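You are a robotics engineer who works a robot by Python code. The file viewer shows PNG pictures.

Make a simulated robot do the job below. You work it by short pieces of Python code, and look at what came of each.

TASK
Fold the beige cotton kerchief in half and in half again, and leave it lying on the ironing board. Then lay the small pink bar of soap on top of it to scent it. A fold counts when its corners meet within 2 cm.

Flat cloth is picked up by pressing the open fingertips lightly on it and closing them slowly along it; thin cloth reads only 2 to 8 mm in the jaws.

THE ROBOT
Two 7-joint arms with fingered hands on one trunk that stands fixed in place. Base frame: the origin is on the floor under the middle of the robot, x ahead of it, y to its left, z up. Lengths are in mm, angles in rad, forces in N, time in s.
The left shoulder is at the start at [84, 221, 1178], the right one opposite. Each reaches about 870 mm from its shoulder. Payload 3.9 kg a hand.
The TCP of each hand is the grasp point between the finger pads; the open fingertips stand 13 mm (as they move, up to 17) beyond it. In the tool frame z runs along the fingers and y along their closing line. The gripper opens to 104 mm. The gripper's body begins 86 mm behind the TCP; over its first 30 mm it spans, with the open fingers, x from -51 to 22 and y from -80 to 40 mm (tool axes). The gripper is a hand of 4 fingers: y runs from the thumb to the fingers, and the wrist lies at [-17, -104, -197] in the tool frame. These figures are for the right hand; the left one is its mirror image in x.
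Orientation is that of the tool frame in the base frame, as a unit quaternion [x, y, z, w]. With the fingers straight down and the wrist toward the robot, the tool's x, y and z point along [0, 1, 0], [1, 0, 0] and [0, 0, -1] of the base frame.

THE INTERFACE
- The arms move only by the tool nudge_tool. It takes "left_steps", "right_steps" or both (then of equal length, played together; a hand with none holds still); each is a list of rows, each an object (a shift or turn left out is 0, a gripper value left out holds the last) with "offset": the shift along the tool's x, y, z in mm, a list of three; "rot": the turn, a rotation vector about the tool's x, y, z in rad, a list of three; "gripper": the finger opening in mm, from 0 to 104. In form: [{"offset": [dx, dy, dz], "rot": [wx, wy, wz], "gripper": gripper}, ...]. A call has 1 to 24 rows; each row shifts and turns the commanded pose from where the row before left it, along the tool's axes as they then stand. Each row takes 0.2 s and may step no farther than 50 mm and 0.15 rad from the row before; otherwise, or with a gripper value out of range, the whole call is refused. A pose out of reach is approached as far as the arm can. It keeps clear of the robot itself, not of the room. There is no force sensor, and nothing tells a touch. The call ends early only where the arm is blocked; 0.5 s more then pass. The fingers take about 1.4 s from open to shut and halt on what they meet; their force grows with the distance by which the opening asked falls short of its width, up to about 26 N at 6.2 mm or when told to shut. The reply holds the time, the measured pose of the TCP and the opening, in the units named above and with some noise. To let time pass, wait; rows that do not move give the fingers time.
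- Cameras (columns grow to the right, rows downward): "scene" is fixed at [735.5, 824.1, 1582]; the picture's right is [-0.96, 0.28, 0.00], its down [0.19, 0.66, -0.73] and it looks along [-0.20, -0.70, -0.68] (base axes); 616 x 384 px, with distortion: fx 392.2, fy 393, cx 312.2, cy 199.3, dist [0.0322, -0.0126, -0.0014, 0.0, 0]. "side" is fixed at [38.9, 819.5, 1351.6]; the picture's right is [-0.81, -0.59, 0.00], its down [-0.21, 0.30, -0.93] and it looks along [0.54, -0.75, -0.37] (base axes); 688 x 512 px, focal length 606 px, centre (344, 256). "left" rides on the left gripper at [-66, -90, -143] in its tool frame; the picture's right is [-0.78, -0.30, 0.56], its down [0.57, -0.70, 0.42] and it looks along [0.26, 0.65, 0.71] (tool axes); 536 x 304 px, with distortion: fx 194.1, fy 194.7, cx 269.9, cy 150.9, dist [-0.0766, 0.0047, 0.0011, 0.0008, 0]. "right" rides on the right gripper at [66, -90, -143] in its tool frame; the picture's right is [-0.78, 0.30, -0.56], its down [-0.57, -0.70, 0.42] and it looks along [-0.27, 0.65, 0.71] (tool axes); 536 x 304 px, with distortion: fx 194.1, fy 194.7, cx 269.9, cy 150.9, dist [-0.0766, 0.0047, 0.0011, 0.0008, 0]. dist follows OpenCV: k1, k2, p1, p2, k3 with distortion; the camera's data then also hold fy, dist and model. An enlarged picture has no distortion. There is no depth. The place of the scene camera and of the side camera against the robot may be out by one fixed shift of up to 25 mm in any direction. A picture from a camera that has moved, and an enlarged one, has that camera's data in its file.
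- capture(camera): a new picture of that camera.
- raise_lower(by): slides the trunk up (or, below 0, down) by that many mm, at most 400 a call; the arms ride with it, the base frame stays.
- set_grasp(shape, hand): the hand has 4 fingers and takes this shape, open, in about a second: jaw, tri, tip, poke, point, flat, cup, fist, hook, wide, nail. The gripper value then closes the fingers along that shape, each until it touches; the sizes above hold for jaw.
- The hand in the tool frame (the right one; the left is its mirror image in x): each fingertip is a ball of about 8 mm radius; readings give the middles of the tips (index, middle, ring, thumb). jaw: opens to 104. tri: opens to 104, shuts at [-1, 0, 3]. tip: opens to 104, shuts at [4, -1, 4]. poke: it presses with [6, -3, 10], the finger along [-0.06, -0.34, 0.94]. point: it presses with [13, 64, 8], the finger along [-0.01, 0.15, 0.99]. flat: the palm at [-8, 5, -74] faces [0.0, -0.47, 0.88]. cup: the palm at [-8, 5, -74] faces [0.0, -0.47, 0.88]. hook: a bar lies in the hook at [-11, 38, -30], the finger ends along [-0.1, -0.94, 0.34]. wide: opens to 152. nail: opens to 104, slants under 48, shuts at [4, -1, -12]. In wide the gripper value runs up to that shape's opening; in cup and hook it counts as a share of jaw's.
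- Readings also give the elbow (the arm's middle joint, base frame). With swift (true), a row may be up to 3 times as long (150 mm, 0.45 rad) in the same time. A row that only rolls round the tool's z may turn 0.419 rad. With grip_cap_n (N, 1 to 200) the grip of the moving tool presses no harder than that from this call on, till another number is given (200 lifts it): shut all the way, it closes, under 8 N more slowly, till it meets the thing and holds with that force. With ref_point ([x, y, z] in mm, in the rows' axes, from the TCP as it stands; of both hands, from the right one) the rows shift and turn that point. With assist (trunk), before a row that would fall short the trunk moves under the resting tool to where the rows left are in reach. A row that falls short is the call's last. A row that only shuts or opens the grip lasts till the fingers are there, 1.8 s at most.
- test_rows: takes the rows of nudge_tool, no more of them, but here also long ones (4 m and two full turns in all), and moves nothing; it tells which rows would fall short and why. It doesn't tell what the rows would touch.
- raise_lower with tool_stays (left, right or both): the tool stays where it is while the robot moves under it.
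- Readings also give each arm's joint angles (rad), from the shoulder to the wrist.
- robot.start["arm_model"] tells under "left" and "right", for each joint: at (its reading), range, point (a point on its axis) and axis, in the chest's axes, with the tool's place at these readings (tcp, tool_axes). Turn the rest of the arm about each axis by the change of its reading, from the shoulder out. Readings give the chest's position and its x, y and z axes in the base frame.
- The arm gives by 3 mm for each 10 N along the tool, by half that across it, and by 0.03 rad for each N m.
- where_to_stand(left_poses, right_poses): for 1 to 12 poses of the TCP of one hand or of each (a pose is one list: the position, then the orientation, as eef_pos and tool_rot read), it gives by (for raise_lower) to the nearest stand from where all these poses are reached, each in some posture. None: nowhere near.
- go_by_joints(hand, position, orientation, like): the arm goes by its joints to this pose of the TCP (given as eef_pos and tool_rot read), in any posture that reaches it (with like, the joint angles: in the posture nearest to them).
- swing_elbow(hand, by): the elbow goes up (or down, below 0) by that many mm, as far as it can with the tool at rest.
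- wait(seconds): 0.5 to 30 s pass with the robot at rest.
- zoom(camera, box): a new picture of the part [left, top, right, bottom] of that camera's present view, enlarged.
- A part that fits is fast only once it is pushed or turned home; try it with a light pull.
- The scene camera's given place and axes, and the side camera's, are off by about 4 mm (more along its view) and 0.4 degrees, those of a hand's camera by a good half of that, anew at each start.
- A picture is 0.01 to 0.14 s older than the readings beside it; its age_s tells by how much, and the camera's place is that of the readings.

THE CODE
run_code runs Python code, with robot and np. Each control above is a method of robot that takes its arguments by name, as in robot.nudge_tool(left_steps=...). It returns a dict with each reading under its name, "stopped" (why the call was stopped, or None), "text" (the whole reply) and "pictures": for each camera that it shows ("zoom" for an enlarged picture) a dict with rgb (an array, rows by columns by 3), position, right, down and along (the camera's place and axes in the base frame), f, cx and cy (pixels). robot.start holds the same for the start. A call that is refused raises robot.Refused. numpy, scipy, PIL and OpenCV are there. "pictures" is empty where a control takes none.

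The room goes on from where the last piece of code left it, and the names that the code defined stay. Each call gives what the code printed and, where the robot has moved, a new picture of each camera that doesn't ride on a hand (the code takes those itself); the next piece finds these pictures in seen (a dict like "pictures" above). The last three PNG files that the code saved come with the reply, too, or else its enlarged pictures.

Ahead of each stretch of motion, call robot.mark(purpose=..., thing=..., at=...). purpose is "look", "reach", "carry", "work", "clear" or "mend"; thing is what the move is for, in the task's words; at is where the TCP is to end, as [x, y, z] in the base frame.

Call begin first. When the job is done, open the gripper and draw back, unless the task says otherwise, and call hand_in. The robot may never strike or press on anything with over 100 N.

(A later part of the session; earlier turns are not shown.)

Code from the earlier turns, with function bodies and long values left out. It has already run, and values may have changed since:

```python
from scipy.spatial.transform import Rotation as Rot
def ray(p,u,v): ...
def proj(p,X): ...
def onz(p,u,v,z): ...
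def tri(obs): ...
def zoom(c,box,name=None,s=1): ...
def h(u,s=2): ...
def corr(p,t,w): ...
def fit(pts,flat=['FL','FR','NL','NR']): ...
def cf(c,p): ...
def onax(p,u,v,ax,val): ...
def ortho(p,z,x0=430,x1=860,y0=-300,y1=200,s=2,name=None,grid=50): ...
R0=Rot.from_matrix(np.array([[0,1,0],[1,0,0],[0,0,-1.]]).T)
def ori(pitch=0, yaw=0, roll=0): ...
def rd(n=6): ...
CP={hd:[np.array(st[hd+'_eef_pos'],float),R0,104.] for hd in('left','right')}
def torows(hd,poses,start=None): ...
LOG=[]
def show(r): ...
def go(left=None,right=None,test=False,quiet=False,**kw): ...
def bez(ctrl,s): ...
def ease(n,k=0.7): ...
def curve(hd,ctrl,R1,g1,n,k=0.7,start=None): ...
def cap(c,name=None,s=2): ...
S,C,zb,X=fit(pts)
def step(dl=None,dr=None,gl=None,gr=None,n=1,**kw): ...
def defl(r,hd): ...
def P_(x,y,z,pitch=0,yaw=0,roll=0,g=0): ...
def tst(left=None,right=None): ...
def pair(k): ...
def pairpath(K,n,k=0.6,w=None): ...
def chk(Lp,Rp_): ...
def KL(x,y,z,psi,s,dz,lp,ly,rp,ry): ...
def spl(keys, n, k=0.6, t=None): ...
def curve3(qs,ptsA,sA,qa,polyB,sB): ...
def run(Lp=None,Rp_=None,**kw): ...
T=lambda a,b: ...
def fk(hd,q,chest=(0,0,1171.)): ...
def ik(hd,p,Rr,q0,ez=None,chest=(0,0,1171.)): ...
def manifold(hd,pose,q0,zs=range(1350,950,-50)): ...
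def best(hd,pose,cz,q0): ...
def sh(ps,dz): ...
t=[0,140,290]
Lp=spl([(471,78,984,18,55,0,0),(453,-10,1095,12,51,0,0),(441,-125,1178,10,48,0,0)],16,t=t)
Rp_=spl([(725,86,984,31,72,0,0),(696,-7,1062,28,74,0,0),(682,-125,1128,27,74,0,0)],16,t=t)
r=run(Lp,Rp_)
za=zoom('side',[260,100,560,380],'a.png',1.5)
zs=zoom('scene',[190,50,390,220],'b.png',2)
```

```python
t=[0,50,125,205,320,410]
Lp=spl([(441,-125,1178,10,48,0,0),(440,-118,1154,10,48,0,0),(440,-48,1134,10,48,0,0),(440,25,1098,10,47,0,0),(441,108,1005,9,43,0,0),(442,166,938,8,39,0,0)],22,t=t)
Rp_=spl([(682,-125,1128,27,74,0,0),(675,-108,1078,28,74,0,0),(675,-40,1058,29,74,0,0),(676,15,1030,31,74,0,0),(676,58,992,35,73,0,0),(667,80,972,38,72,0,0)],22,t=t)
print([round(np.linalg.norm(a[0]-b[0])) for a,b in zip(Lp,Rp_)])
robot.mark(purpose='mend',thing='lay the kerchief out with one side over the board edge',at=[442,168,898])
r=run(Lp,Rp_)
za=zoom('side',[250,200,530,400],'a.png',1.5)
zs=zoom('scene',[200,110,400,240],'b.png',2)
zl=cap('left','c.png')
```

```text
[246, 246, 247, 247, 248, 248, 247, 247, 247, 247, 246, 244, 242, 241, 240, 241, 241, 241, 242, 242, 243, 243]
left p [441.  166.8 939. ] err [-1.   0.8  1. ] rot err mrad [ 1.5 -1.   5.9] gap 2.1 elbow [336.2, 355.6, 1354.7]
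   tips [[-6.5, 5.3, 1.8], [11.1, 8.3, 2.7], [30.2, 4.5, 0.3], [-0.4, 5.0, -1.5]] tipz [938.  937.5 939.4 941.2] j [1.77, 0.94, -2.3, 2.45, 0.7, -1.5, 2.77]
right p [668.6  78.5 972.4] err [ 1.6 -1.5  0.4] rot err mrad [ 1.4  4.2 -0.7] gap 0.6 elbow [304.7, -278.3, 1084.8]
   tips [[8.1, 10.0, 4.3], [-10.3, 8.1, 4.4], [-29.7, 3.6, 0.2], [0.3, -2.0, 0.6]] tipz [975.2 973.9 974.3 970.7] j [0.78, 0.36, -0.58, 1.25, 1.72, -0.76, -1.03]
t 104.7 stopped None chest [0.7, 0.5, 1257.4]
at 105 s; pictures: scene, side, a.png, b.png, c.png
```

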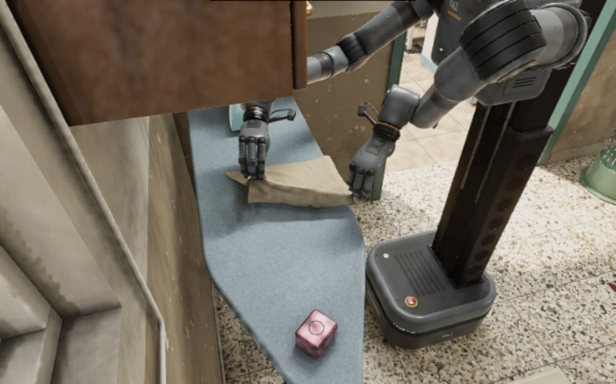

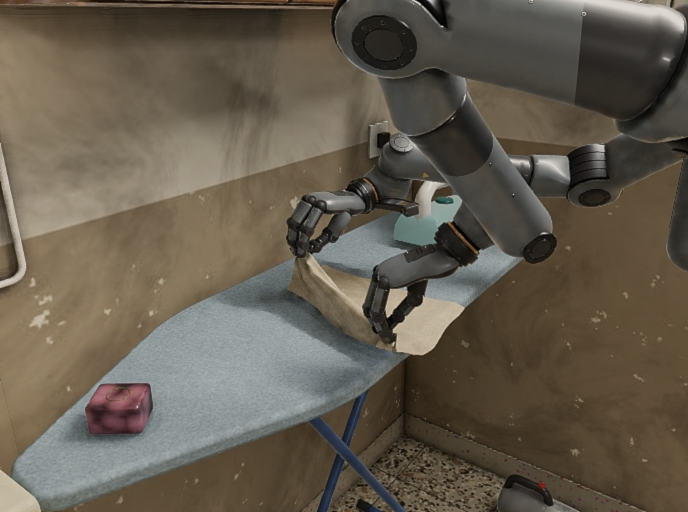

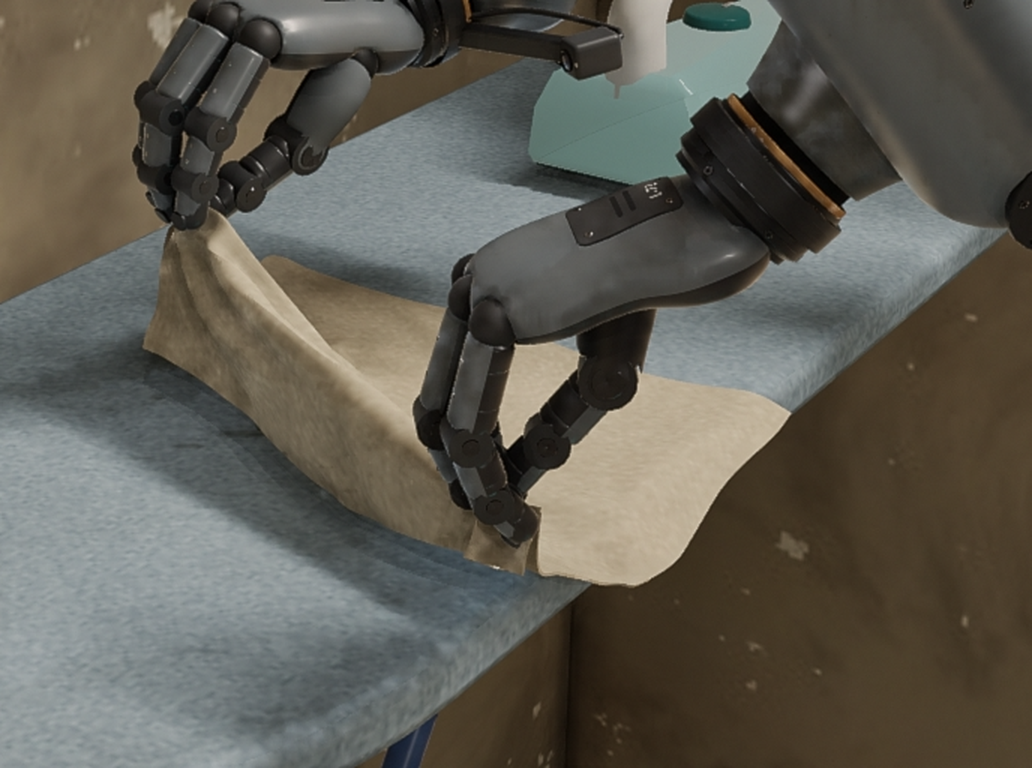

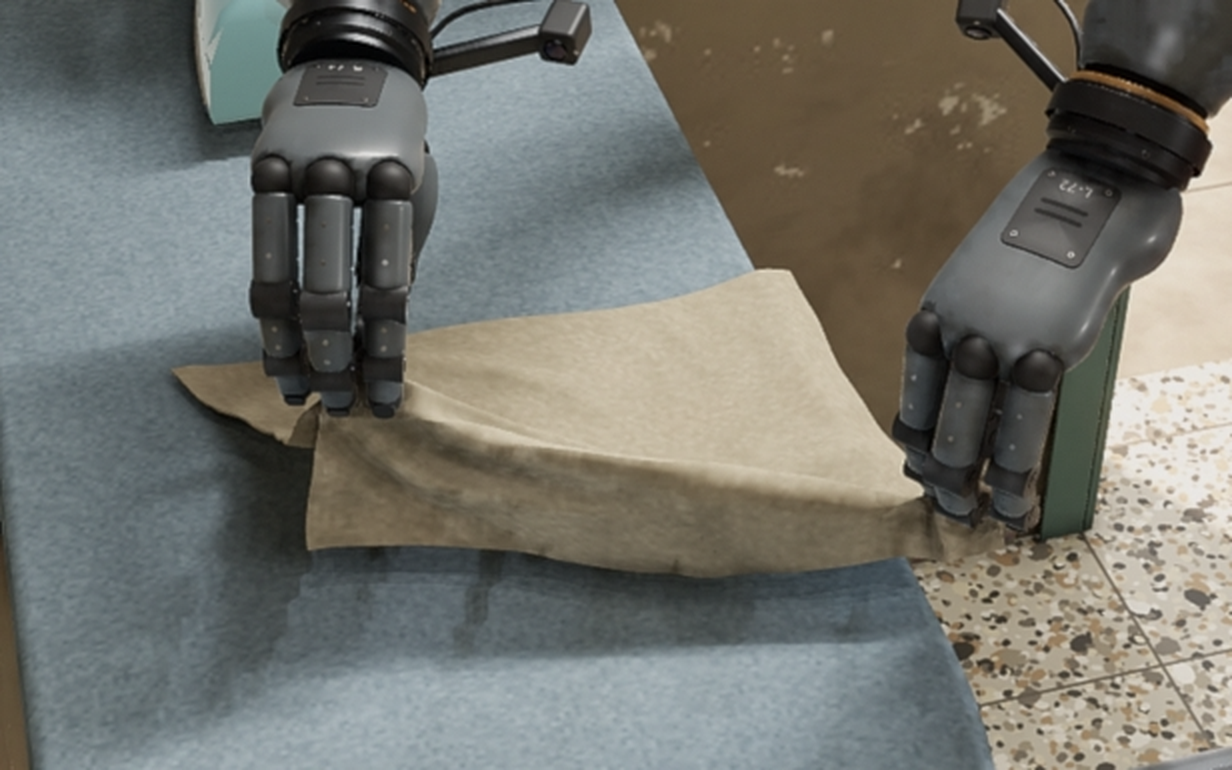

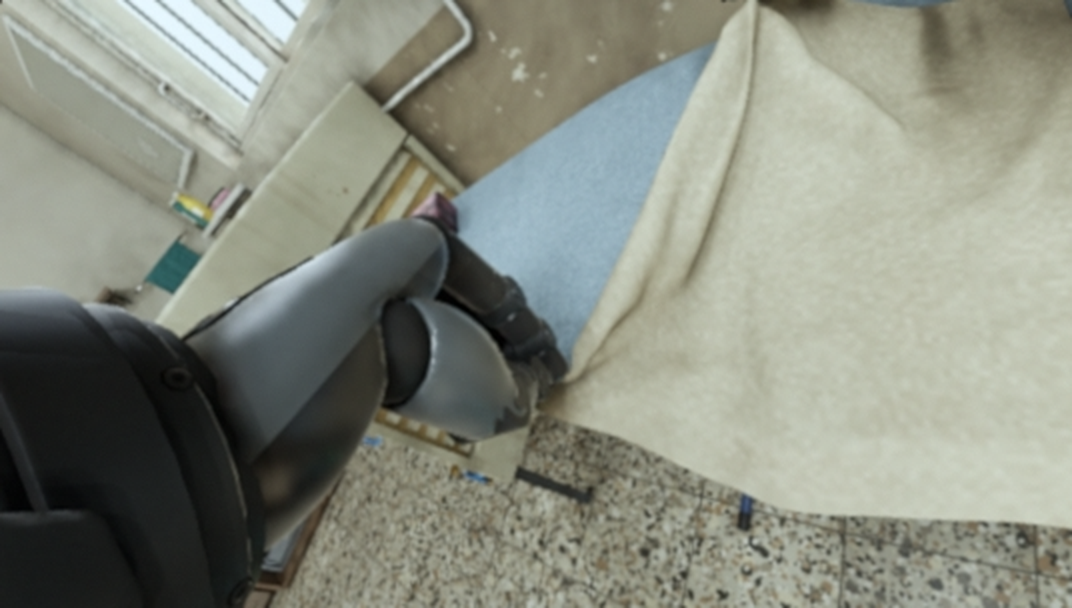

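```python
qa,qs=cf('sd',za),cf('sc',zs)
print('NL',T((790,412),(790,270)),'FR',T((143,347),(308,550)),'FL',T((524,574),(1004,545)),'NR',onz(qs,h(171),h(369),882))
print('side',curve3(qs,[(815,315),(835,365),(880,430)],2,qa,[(790,412),(760,445),(720,492),(700,530),(675,565),(640,586),(590,582),(540,573)],1.5))
print('hem',curve3(qs,[(420,545),(520,551),(640,572),(760,574),(880,562)],2,qa,[(143,347),(200,378),(260,430),(310,478),(370,518),(420,540),(465,557)],1.5))
ze=zoom('side',[420,285,490,340],'a.png',1.5)
```

```text
NL (array([434.8, -67.5, 877.5]), [0.3, 0.3]) FR (array([701.2,  87.3, 897.2]), [0.9, 0.9]) FL (array([426. , 186.2, 915.1]), [0.4, 0.4]) NR [741.9 -69.3 882. ]
side [[433.3 -32.4 874.5   0.3]
 [433.8  -0.  868.3   0.2]
 [426.6  45.3 862.5   0.2]]
hem [[654.1  90.2 889.1   0.1]
 [623.  155.1 936.4   0.1]
 [567.3 131.1 887.3   0. ]
 [532.8 188.2 929.9   0.2]
 [471.8 165.1 898.8   0.1]]
at 105 s; pictures: a.png
```

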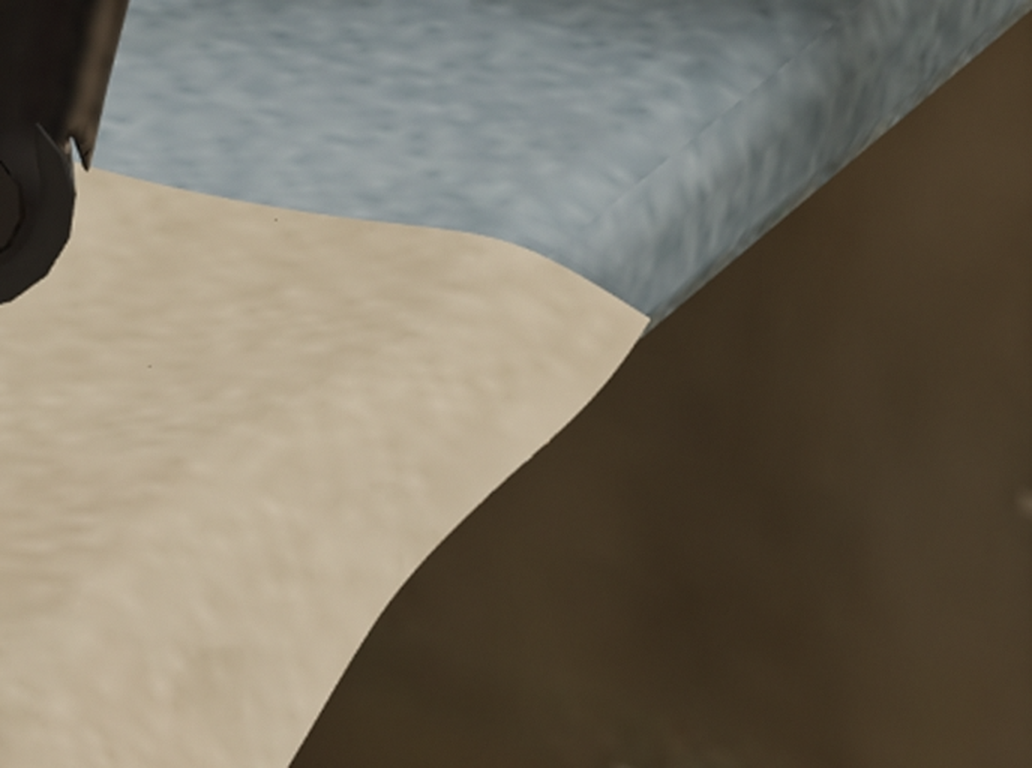

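```python
t=[0,1,2,3,4,5]
Lp=spl([(442,166,938,8,39,0,0),(440,168,920,8,39,0,0),(439,160,903,8,39,0,0),(439,156,898,8,39,0,20),(437,156,912,8,37,0,42),(425,160,950,14,28,0,52)],17,t=t,k=0.2)
Rp_=spl([(667,80,972,38,72,0,0),(667,80,955,38,72,0,0),(672,60,928,32,71,0,0),(675,50,916,25,70,0,20),(672,48,935,20,66,0,44),(650,35,975,18,55,0,52)],17,t=t,k=0.2)
robot.mark(purpose='mend',thing='set the kerchief down and let go',at=[425,160,950])
r=run(Lp,Rp_)
za=zoom('side',[250,200,530,400],'a.png',1.5)
zs=zoom('scene',[200,110,400,240],'b.png',2)
zl=cap('left','c.png')
```

```text
left p [424.3 158.  950.9] err [-0.7 -2.   0.9] rot err mrad [1.  0.2 6.9] gap 50.5 elbow [289.5, 427.6, 1244.1]
   tips [[-10.1, 34.4, 3.8], [11.3, 33.8, 3.1], [31.7, 34.1, -0.4], [-0.1, -35.3, 2.0]] tipz [955.5 956.1 959.6 940.4] j [1.22, 1.12, -1.93, 2.52, 0.22, -1.78, 2.38]
right p [650.9  34.1 975. ] err [ 0.9 -0.9 -0. ] rot err mrad [ 2.2  1.8 -1.5] gap 50.6 elbow [300.8, -327.4, 1100.2]
   tips [[9.6, 33.8, 4.0], [-11.3, 34.2, 4.3], [-31.6, 33.0, -0.1], [-0.3, -34.2, 2.7]] tipz [981.7 981.5 985.2 961.8] j [0.79, 0.56, -0.82, 1.6, 0.99, -0.76, -0.04]
t 109.4 stopped None chest [0.9, -0.5, 1256.4]
at 109 s; pictures: scene, side, a.png, b.png, c.png
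```

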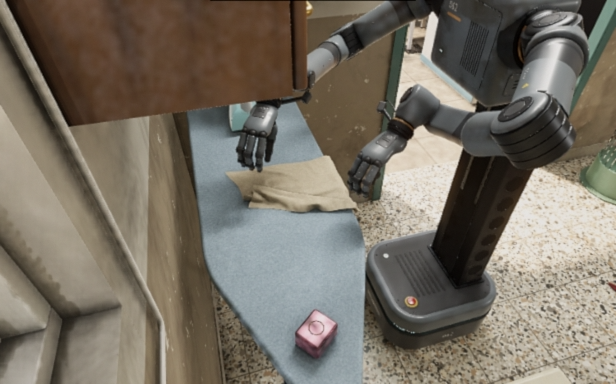

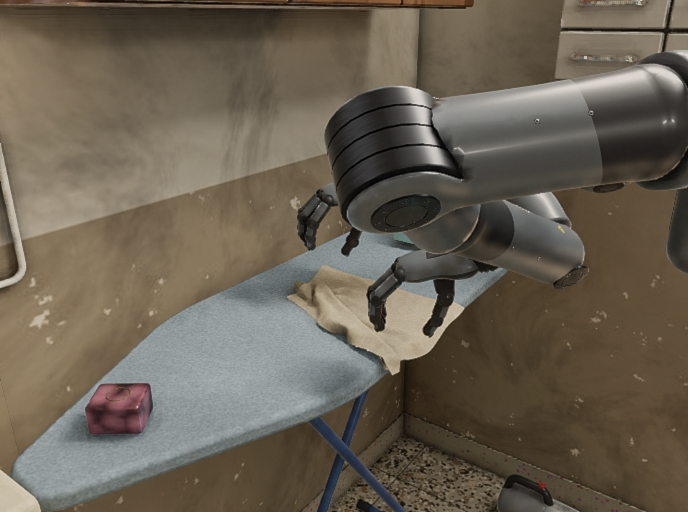

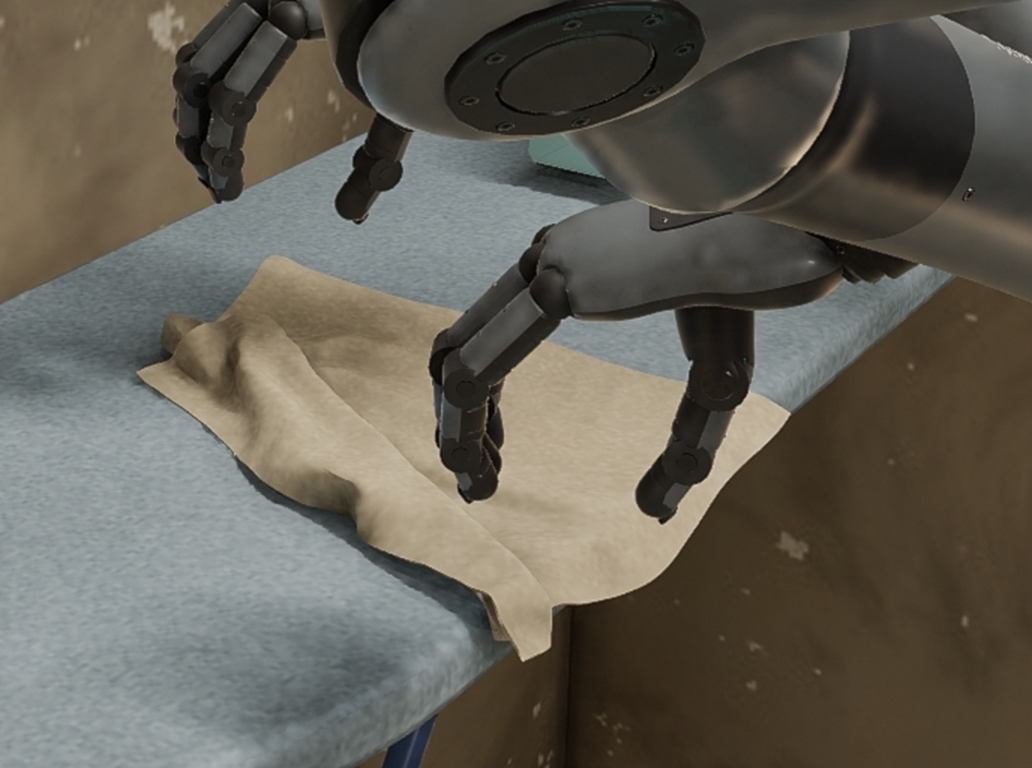

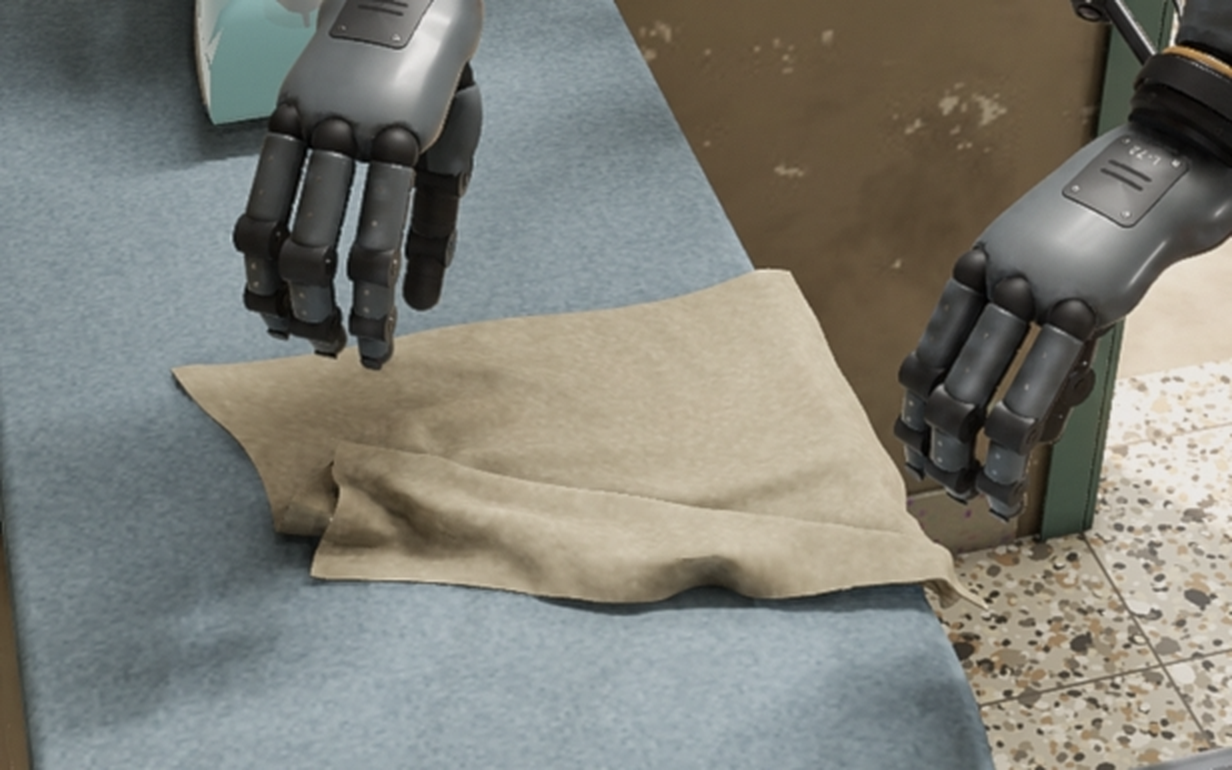

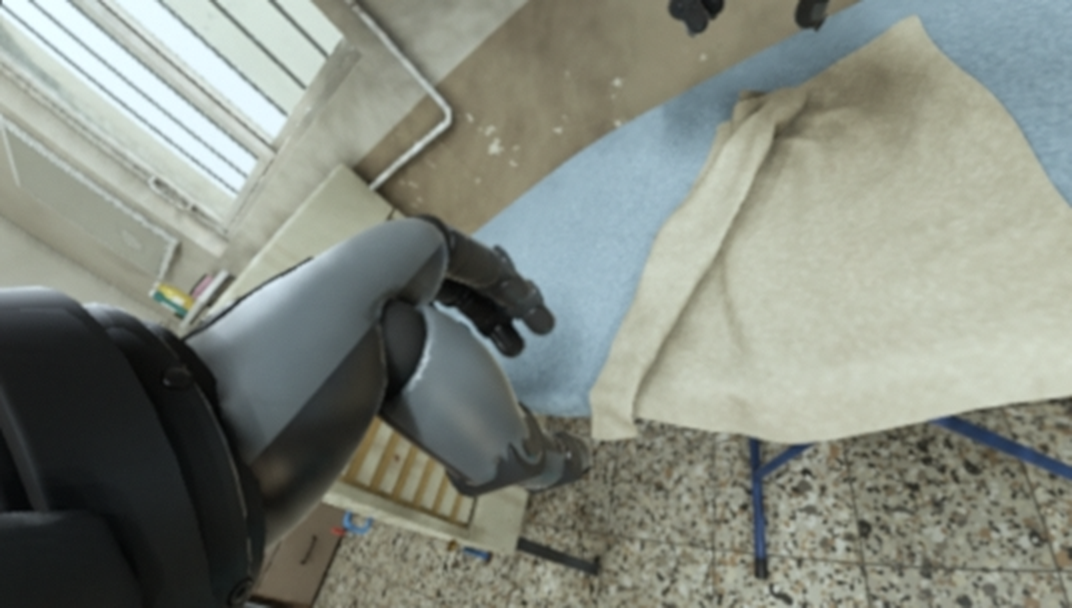

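```python
z1=zoom('side',[365,330,425,385],'a.png',1.5)
z2=zoom('scene',[330,185,375,220],'b.png',2)
z3=zoom('left',[280,180,350,235],'c.png',2)
```

```text
at 109 s; pictures: a.png, b.png, c.png
```

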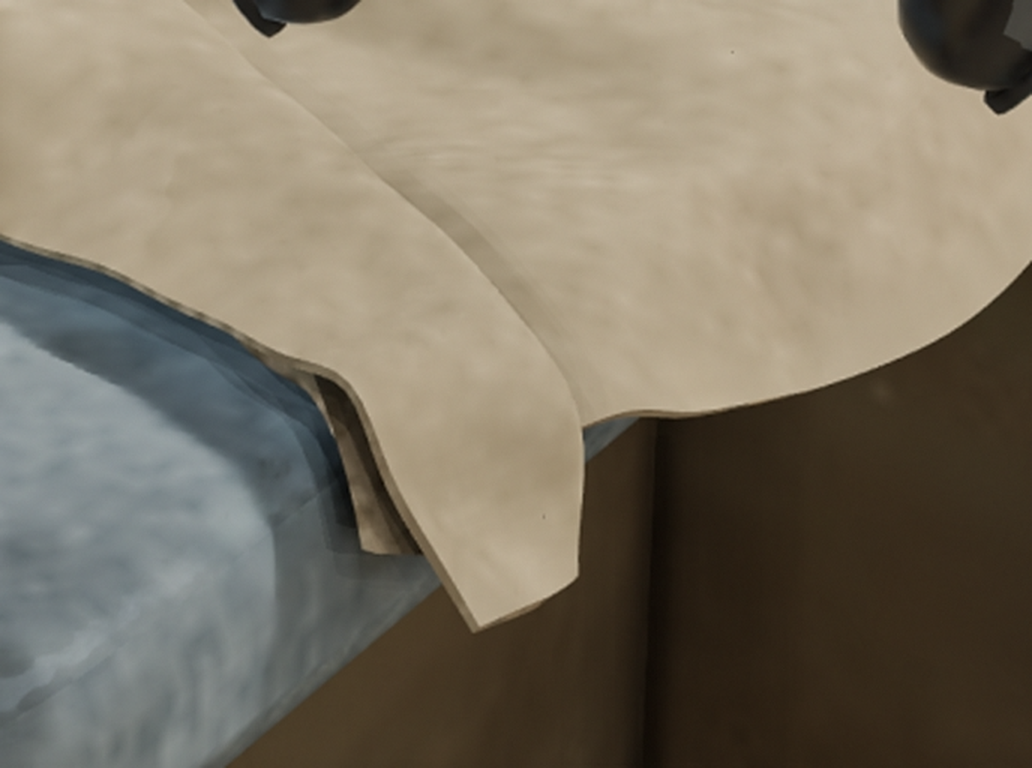

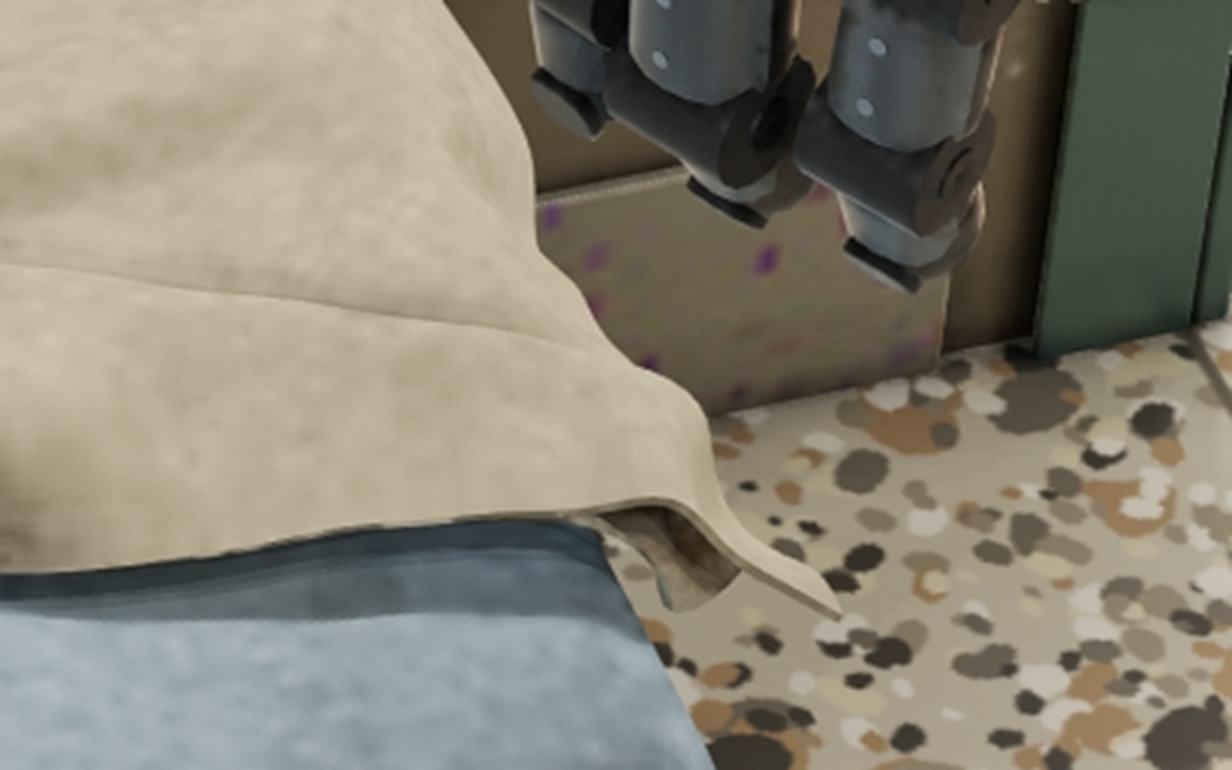

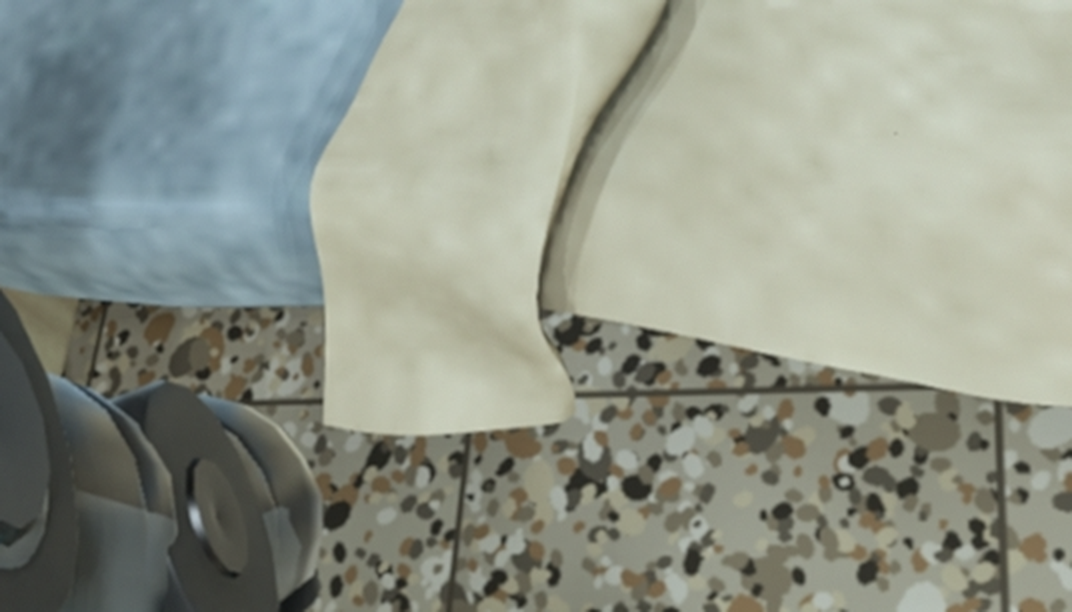

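```python
q1,q2=cf('sd',z1),cf('sc',z2)
print('FL',tri([(q1,h(475,1.5),h(631,1.5)),(q2,h(841),h(618)),(z3,h(324),h(425))]))
print('crease end',tri([(q1,h(578,1.5),h(575,1.5)),(z3,h(575),h(415))]))
print('under nose',tri([(q1,h(362,1.5),h(550,1.5)),(q2,h(675),h(612))]))
print('bend',tri([(q1,h(335,1.5),h(372,1.5)),(q2,h(672),h(500)),(z3,h(311),h(195))]))
print('body edge',tri([(q1,h(620,1.5),h(412,1.5)),(z3,h(620),h(322))]))
for u,v in[(80,300),(250,305)]: print('board sil',onz(z3,h(u),h(v),868),onz(z3,h(u),h(v),875))
print('board top edge',onz(z3,h(100),h(205),880.5),onz(z3,h(250),h(210),880.5))
```

```text
FL (array([427.2, 181.9, 873.4]), [0.4, 0.2, 0.5])
crease end (array([430.9, 155.4, 865.2]), [0.2, 0.2])
under nose (array([445.3, 175.5, 873.4]), [0.1, 0.1])
bend (array([447.2, 175.7, 892.4]), [2.0, 0.1, 1.9])
body edge (array([434.2, 143.5, 878.4]), [0.7, 0.7])
board sil [446.3 227.6 868. ] [442.9 221.1 875. ]
board sil [444.2 199.4 868. ] [440.8 193.9 875. ]
board top edge [453.1 216.4 880.5] [450.4 192.2 880.5]
at 109 s; pictures: none, as the robot has not moved
```

```python
CT={}
for hd,c in(('left','L'),('right','R')):
    CT[hd]=(R0.inv().apply(C[c][0]),R0.inv().apply(C[c][1]))
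def hc(hd,p,r=None):
    r=r or LOG[-1];Rr=Rot.from_quat(r[hd+'_tool_rot']);return corr(p,Rr.apply(CT[hd][0]),Rr.apply(CT[hd][1]))
q3=hc('left',z3)
print('FL',tri([(q1,h(475,1.5),h(631,1.5)),(q2,h(841),h(618)),(q3,h(324),h(425))]))
for u,v in[(80,300),(250,305)]: print('board sil',onz(q3,h(u),h(v),868))
print('board top edge',onz(q3,h(100),h(205),880.5),onz(q3,h(250),h(210),880.5))
qe=cf('sd',ze)
print('lower sil',[onax(qe,h(u,1.5),h(v,1.5),0,xx) for u,v in[(700,290),(900,125)] for xx in(451,455)])
print('top edge',[onz(qe,h(u,1.5),h(v,1.5),880.5) for u,v in[(600,215),(780,75)]])
print('lower sil',[onax(q1,h(u,1.5),h(v,1.5),0,xx) for u,v in[(300,700),(420,600)] for xx in(451,455)],'top',onz(q1,h(275,1.5),h(520,1.5),880.5),onz(q1,h(60,1.5),h(675,1.5),880.5))
Lp=[P_(385,170,945,40,10,0,50),P_(385,172,890,72,0,0,50),P_(425,172,878,78,0,0,50),P_(435,172,895,78,0,0,0)]
Rp_=[P_(500,-30,975,45,20,0,50),P_(410,-50,900,72,0,0,50),P_(452,-50,858,75,0,0,50),P_(435,-50,880,75,0,0,0)]
tst(Lp,Rp_)
```

```text
FL (array([427.6, 181.3, 873.1]), [0.4, 0.5, 0.4])
board sil [447.4 226.8 868. ]
board sil [445.2 198.4 868. ]
board top edge [454.2 215.6 880.5] [451.5 191.2 880.5]
lower sil [array([ 451. , -122.1,  854.7]), array([ 455. , -131.5,  849.8]), array([ 451. , -185.7,  854.3]), array([ 455. , -195.7,  849.4])]
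top edge [array([449.4, -85. , 880.5]), array([ 448.8, -137.4,  880.5])]
lower sil [array([451. , 177.8, 854.3]), array([455. , 171.3, 849.4]), array([451. , 154.1, 854.2]), array([455. , 147.5, 849.3])] top [449.6 185.6 880.5] [451.4 222.1 880.5]
every row is in reach
at 109 s; pictures: scene, side
```

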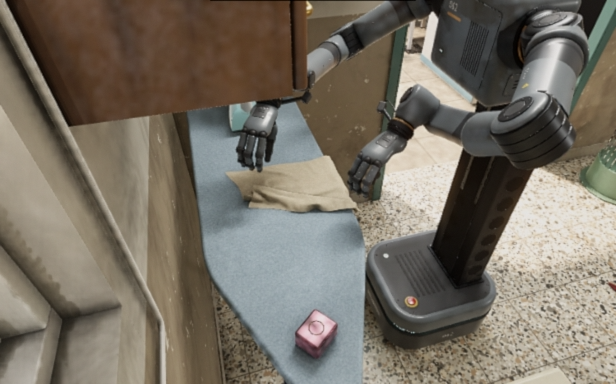

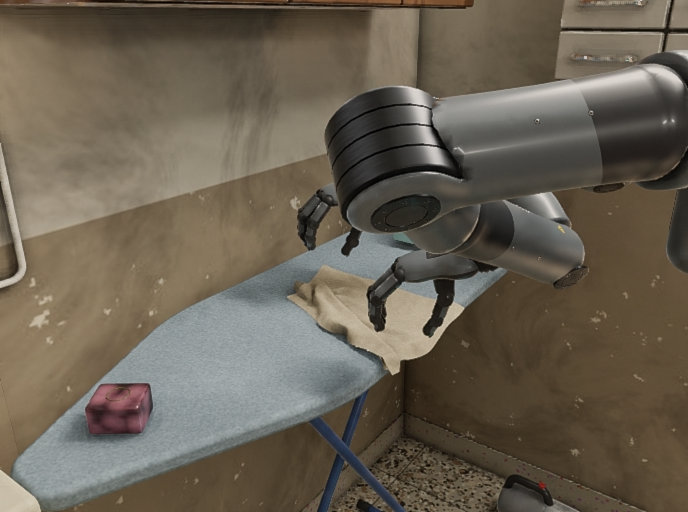

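```python
robot.mark(purpose='reach',thing='kerchief (the two corners over the board edge)',at=[436,171,880])
Lp=spl([(425,160,950,14,28,0,52),(392,168,940,42,12,0,50),(385,171,900,68,2,0,50),(405,171,880,78,0,0,50),(435,171,880,78,0,0,50)],22,t=[0,35,70,88,100],k=0.6)
Rp_=spl([(650,35,975,18,55,0,52),(500,-15,985,42,24,0,58),(402,-45,925,66,4,0,64),(405,-47,872,75,0,0,64),(455,-47,864,75,0,0,64)],22,t=[0,35,65,84,100],k=0.6)
print(np.array([np.r_[b[0]+b[1].apply([0,-40,3]),b[0]+b[1].apply([0,40,4])] for b in Rp_[8:]]))
r=run(Lp,Rp_)
z1=zoom('side',[365,300,525,420],'a.png',1.5)
z2=zoom('left',[230,130,330,250],'b.png',2)
z3=zoom('right',[200,130,310,250],'c.png',2)
```

```text
[[ 462.6  -28.6  953.6  516.3   -7.5 1009. ]
 [ 439.4  -33.3  944.   489.9  -18.  1004.1]
 [ 416.9  -38.1  929.5  463.   -28.1  994.1]
 [ 399.   -42.4  912.6  439.9  -36.4  981.1]
 [ 389.2  -45.3  895.9  425.2  -42.   967.3]
 [ 389.5  -46.1  880.4  421.   -44.3  953.9]
 [ 392.3  -46.5  861.5  419.4  -45.7  936.8]
 [ 395.1  -46.8  844.2  418.5  -46.6  920.7]
 [ 397.2  -47.   833.6  418.9  -47.   910.6]
 [ 401.7  -47.   829.8  423.3  -47.   906.8]
 [ 412.5  -47.   827.2  434.2  -47.   904.2]
 [ 425.5  -47.   825.6  447.2  -47.   902.6]
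 [ 437.8  -47.   824.8  459.5  -47.   901.8]
 [ 447.5  -47.   824.6  469.2  -47.   901.6]]
left p [434.8 171.7 881. ] err [-0.2  0.7  1. ] rot err mrad [-2.   1.   0.2] gap 49.8 elbow [163.4, 421.1, 1060.1]
   tips [[-10.3, 33.4, 3.4], [11.3, 33.8, 3.1], [32.4, 33.6, 0.2], [0.2, -34.6, 2.9]] tipz [913.  913.4 913.8 846.6] j [0.34, 0.87, -1.57, 1.52, -1.56, -1.72, 2.48]
right p [456.9 -47.7 865.3] err [ 1.9 -0.7  1.3] rot err mrad [ 1.5  3.  -4.2] gap 62.6 elbow [54.9, -302.6, 979.5]
   tips [[9.8, 39.3, 4.0], [-11.1, 39.5, 4.3], [-33.0, 39.4, 1.0], [0.8, -40.1, 3.0]] tipz [902.2 902.3 903.  825.8] j [-0.12, 0.35, -0.86, 1.37, -2.19, -1.19, 2.43]
t 114.8 stopped None chest [0.8, 0.6, 1256.9]
at 115 s; pictures: scene, side, a.png, b.png, c.png
```

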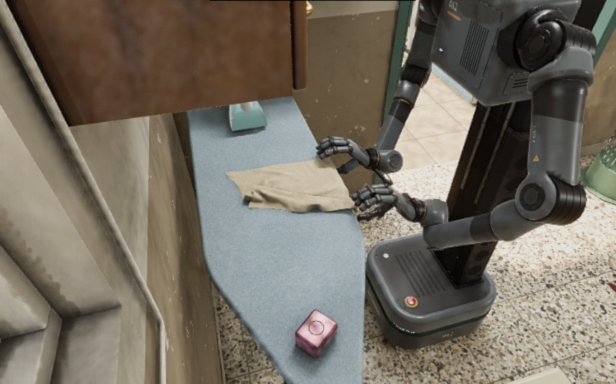

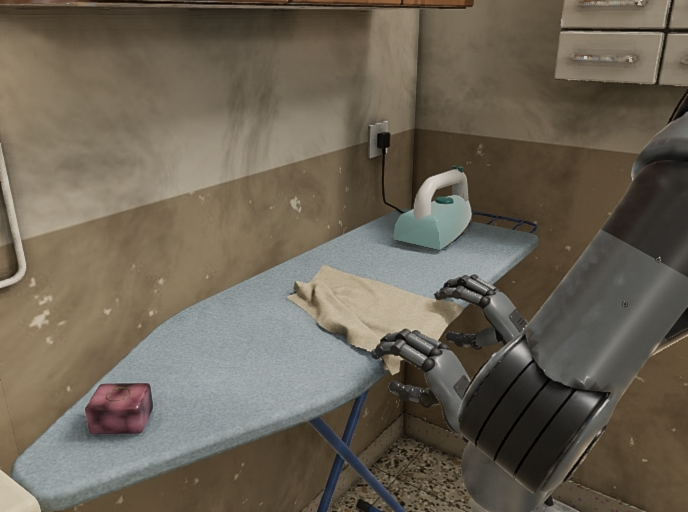

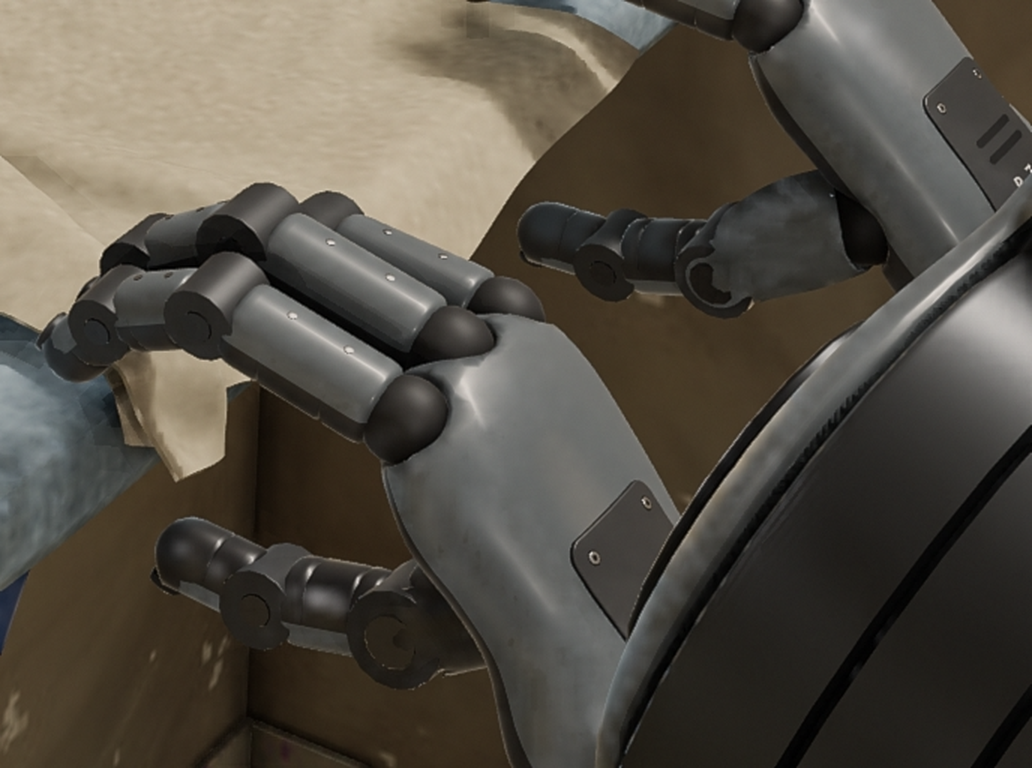

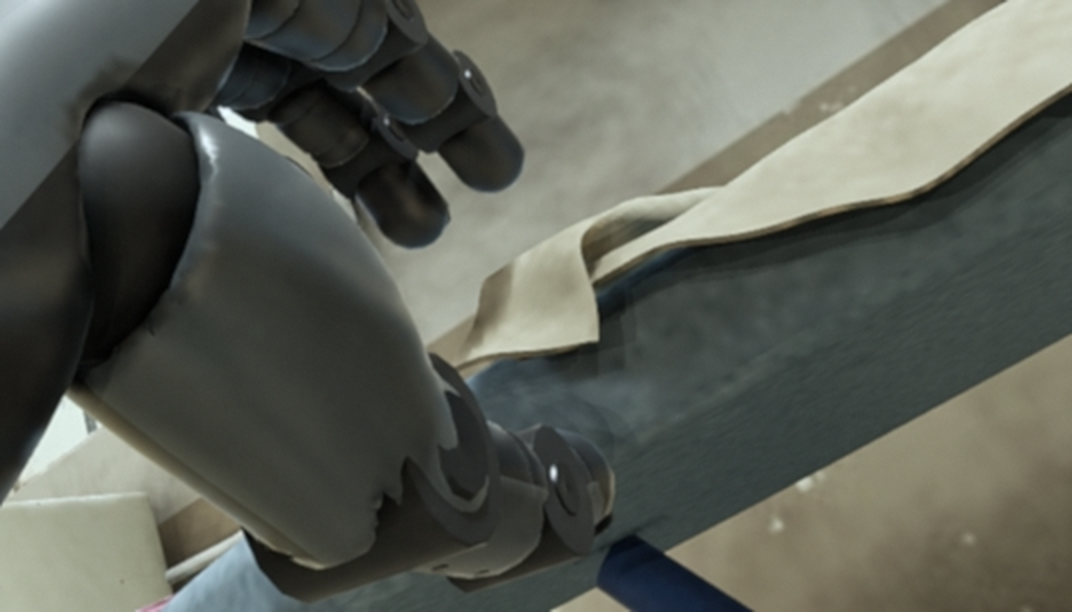

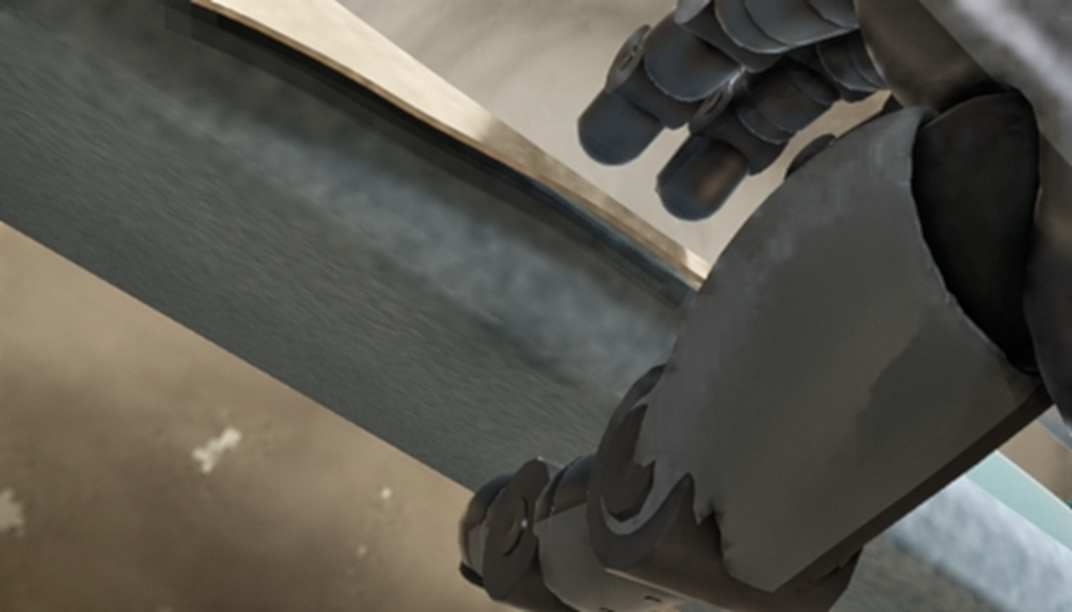

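```python
def seq(yl=55,ylf=60,plf=-10,yo=-8,prf=-12,yrf=62,dz=0):
    Lp=[P_(436,171,895,78,0),P_(470,175,1000,50,5),P_(500,165,1110,25,20),P_(455,120,1180,12,40),P_(427,yo+68,1190,10,yl),P_(427,yo-55,1130+dz,10,yl),P_(430,yo-167,1025+dz,8,yl),P_(428,yo-80,1010+dz,0,(yl+ylf)/2),P_(427,yo,897+dz,plf,ylf)]
    Rp_=[P_(431,-47,880,75,0),P_(490,-80,1000,58,5),P_(590,-85,1110,48,22),P_(680,-25,1180,45,50),P_(695,yo+68,1190,45,70),P_(695,yo-55,1130+dz,30,72),P_(698,yo-167,1025+dz,15,72),P_(696,yo-80,1010+dz,0,68),P_(695,yo,897+dz,prf,yrf)]
    return Lp,Rp_
for kw in [{},dict(dz=85),dict(yl=45,ylf=50),dict(yo=-25)]:
    print('--',kw);tst(*seq(**kw))
```

```text
-- {}
left hand would fall short: row 4, 5, 6, 7, 8, 9 (row 4: the arm would meet the robot's body; short by 41.0 mm and 0.175 rad; another posture of the arm reaches the last pose; with assist the robot looks for a place from which the rows are in reach)
-- {'dz': 85}
left hand would fall short: row 4, 5, 6, 7, 8, 9 (row 4: the arm would meet the robot's body; short by 41.0 mm and 0.175 rad; another posture of the arm reaches the last pose; with assist the robot looks for a place from which the rows are in reach)
-- {'yl': 45, 'ylf': 50}
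left hand would fall short: row 4, 5, 6, 7, 8, 9 (row 4: the arm would meet the robot's body; short by 41.0 mm and 0.175 rad; another posture of the arm reaches the last pose; with assist the robot looks for a place from which the rows are in reach)
-- {'yo': -25}
left hand would fall short: row 4, 5, 6, 7, 8, 9 (row 4: the arm would meet the robot's body; short by 41.0 mm and 0.175 rad; another posture of the arm reaches the last pose; with assist the robot looks for a place from which the rows are in reach)
at 115 s; pictures: scene, side
```

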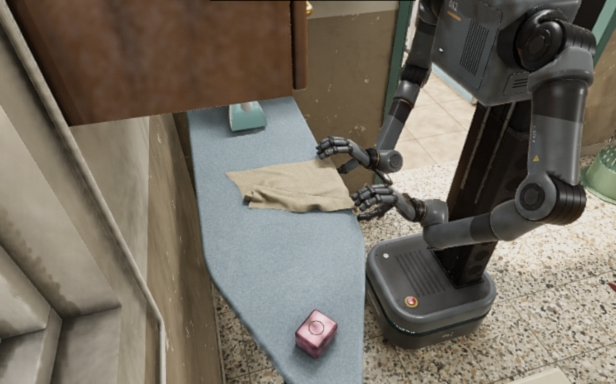

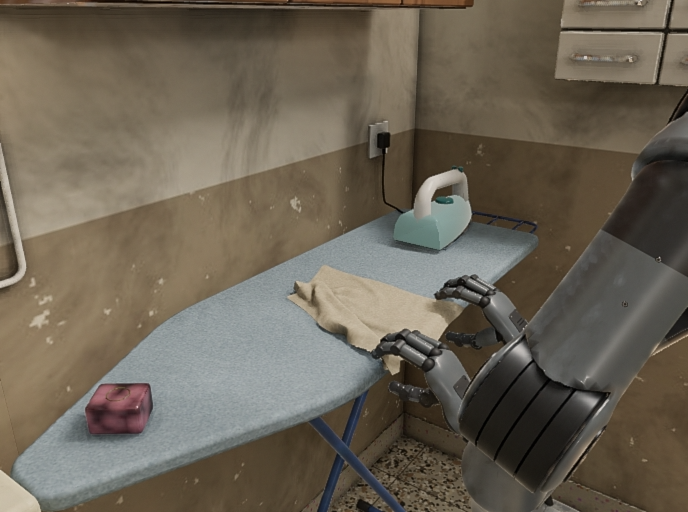

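```python
def seq(yl=55,pl_=5,ylf=60,plf=-10,yo=-8,prf=-12,yrf=62,dz=0,yh=50):
    Lp=[P_(436,171,895,78,0),P_(500,160,990,50,0),P_(585,135,1090,22,8),P_(570,110,1160,10,25),P_(490,yh+50,1188,pl_,yl-10),P_(427,yh,1190,pl_,yl),P_(427,yo-55,1130+dz,pl_,yl),P_(430,yo-167,1025+dz,pl_,yl),P_(428,yo-80,1010+dz,0,(yl+ylf)/2),P_(427,yo,897+dz,plf,ylf)]
    Rp_=[P_(431,-47,880,75,0),P_(500,-90,990,58,3),P_(600,-130,1090,48,10),P_(680,-130,1160,45,28),P_(715,yh-95,1188,45,55),P_(695,yh,1190,45,70),P_(695,yo-55,1130+dz,30,72),P_(698,yo-167,1025+dz,15,72),P_(696,yo-80,1010+dz,0,68),P_(695,yo,897+dz,prf,yrf)]
    return Lp,Rp_
for kw in [{},dict(pl_=0),dict(yh=20,yo=-30),dict(yl=65,pl_=5),dict(pl_=-5,yl=50)]:
    print('--',kw);tst(*seq(**kw))
```

```text
-- {}
every row is in reach
-- {'pl_': 0}
every row is in reach
-- {'yh': 20, 'yo': -30}
left hand would fall short: row 8 (row 8: the arm would meet the robot's body; short by 19.0 mm and 0.0 rad; another posture of the arm reaches the last pose; with assist the robot looks for a place from which the rows are in reach)
-- {'yl': 65, 'pl_': 5}
left hand would fall short: row 8 (row 8: the arm would meet the robot's body; short by 10.0 mm and 0.0 rad; another posture of the arm reaches the last pose; with assist the robot looks for a place from which the rows are in reach)
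-- {'pl_': -5, 'yl': 50}
every row is in reach
at 115 s; pictures: scene, side
```

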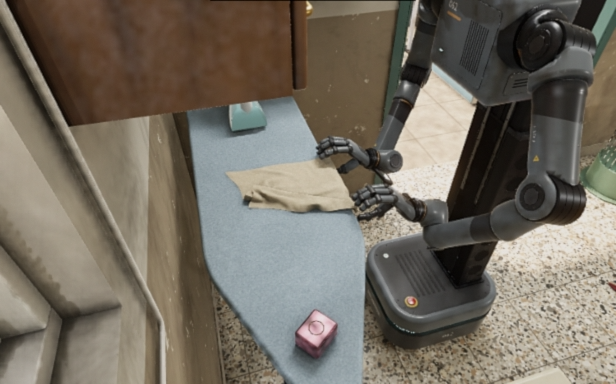

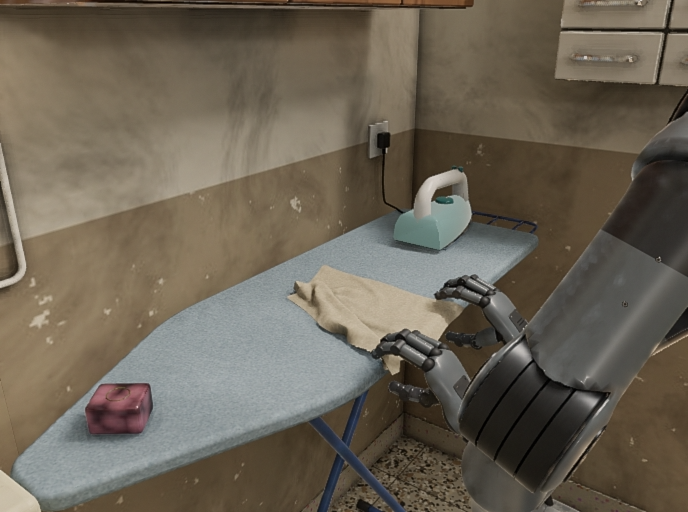

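```python
robot.mark(purpose='reach',thing='kerchief (the two corners over the board edge)',at=[436,170,899])
Rp_=spl([(455,-47,864,75,0,0,64),(454,-47,848,75,0,0,64),(441,-47,847.5,75,0,0,64),(427,-47,848,75,0,0,64)],12,t=[0,18,31,45],k=0.3)
Lp=spl([(435,171,880,78,0,0,50),(434,171,888,78,0,0,34),(433,171,896,78,0,0,20),(437,170,900,78,0,0,16)],12,t=[0,1,2,3],k=0.3)
r=run(Lp,Rp_)
z1=zoom('side',[365,290,485,380],'a.png',1.5)
z2=zoom('left',[230,130,330,250],'b.png',2)
z3=zoom('right',[200,130,310,250],'c.png',2)
```

```text
left p [436.5 169.8 902.4] err [-0.5 -0.2  2.4] rot err mrad [-3.1 -0.1 -0.7] gap 17.3 elbow [163.5, 433.4, 1071.5]
   tips [[-8.2, 12.9, 3.4], [11.4, 15.7, 2.7], [31.6, 12.3, 0.7], [-0.5, -8.5, 1.2]] tipz [914.3 917.2 914.2 893.8] j [0.35, 0.92, -1.56, 1.6, -1.56, -1.71, 2.44]
right p [426.8 -47.5 848.2] err [-0.2 -0.5  0.2] rot err mrad [ 1.2  5.  -6.2] gap 62.9 elbow [40.1, -302.0, 980.0]
   tips [[9.8, 39.3, 4.0], [-11.1, 39.5, 4.3], [-33.0, 39.4, 1.0], [0.5, -40.9, 3.1]] tipz [885.1 885.2 885.9 807.9] j [-0.16, 0.35, -0.88, 1.35, -2.22, -1.25, 2.45]
t 117.7 stopped None chest [-1.1, 0.8, 1256.7]
at 119 s; pictures: scene, side, a.png, b.png, c.png
```

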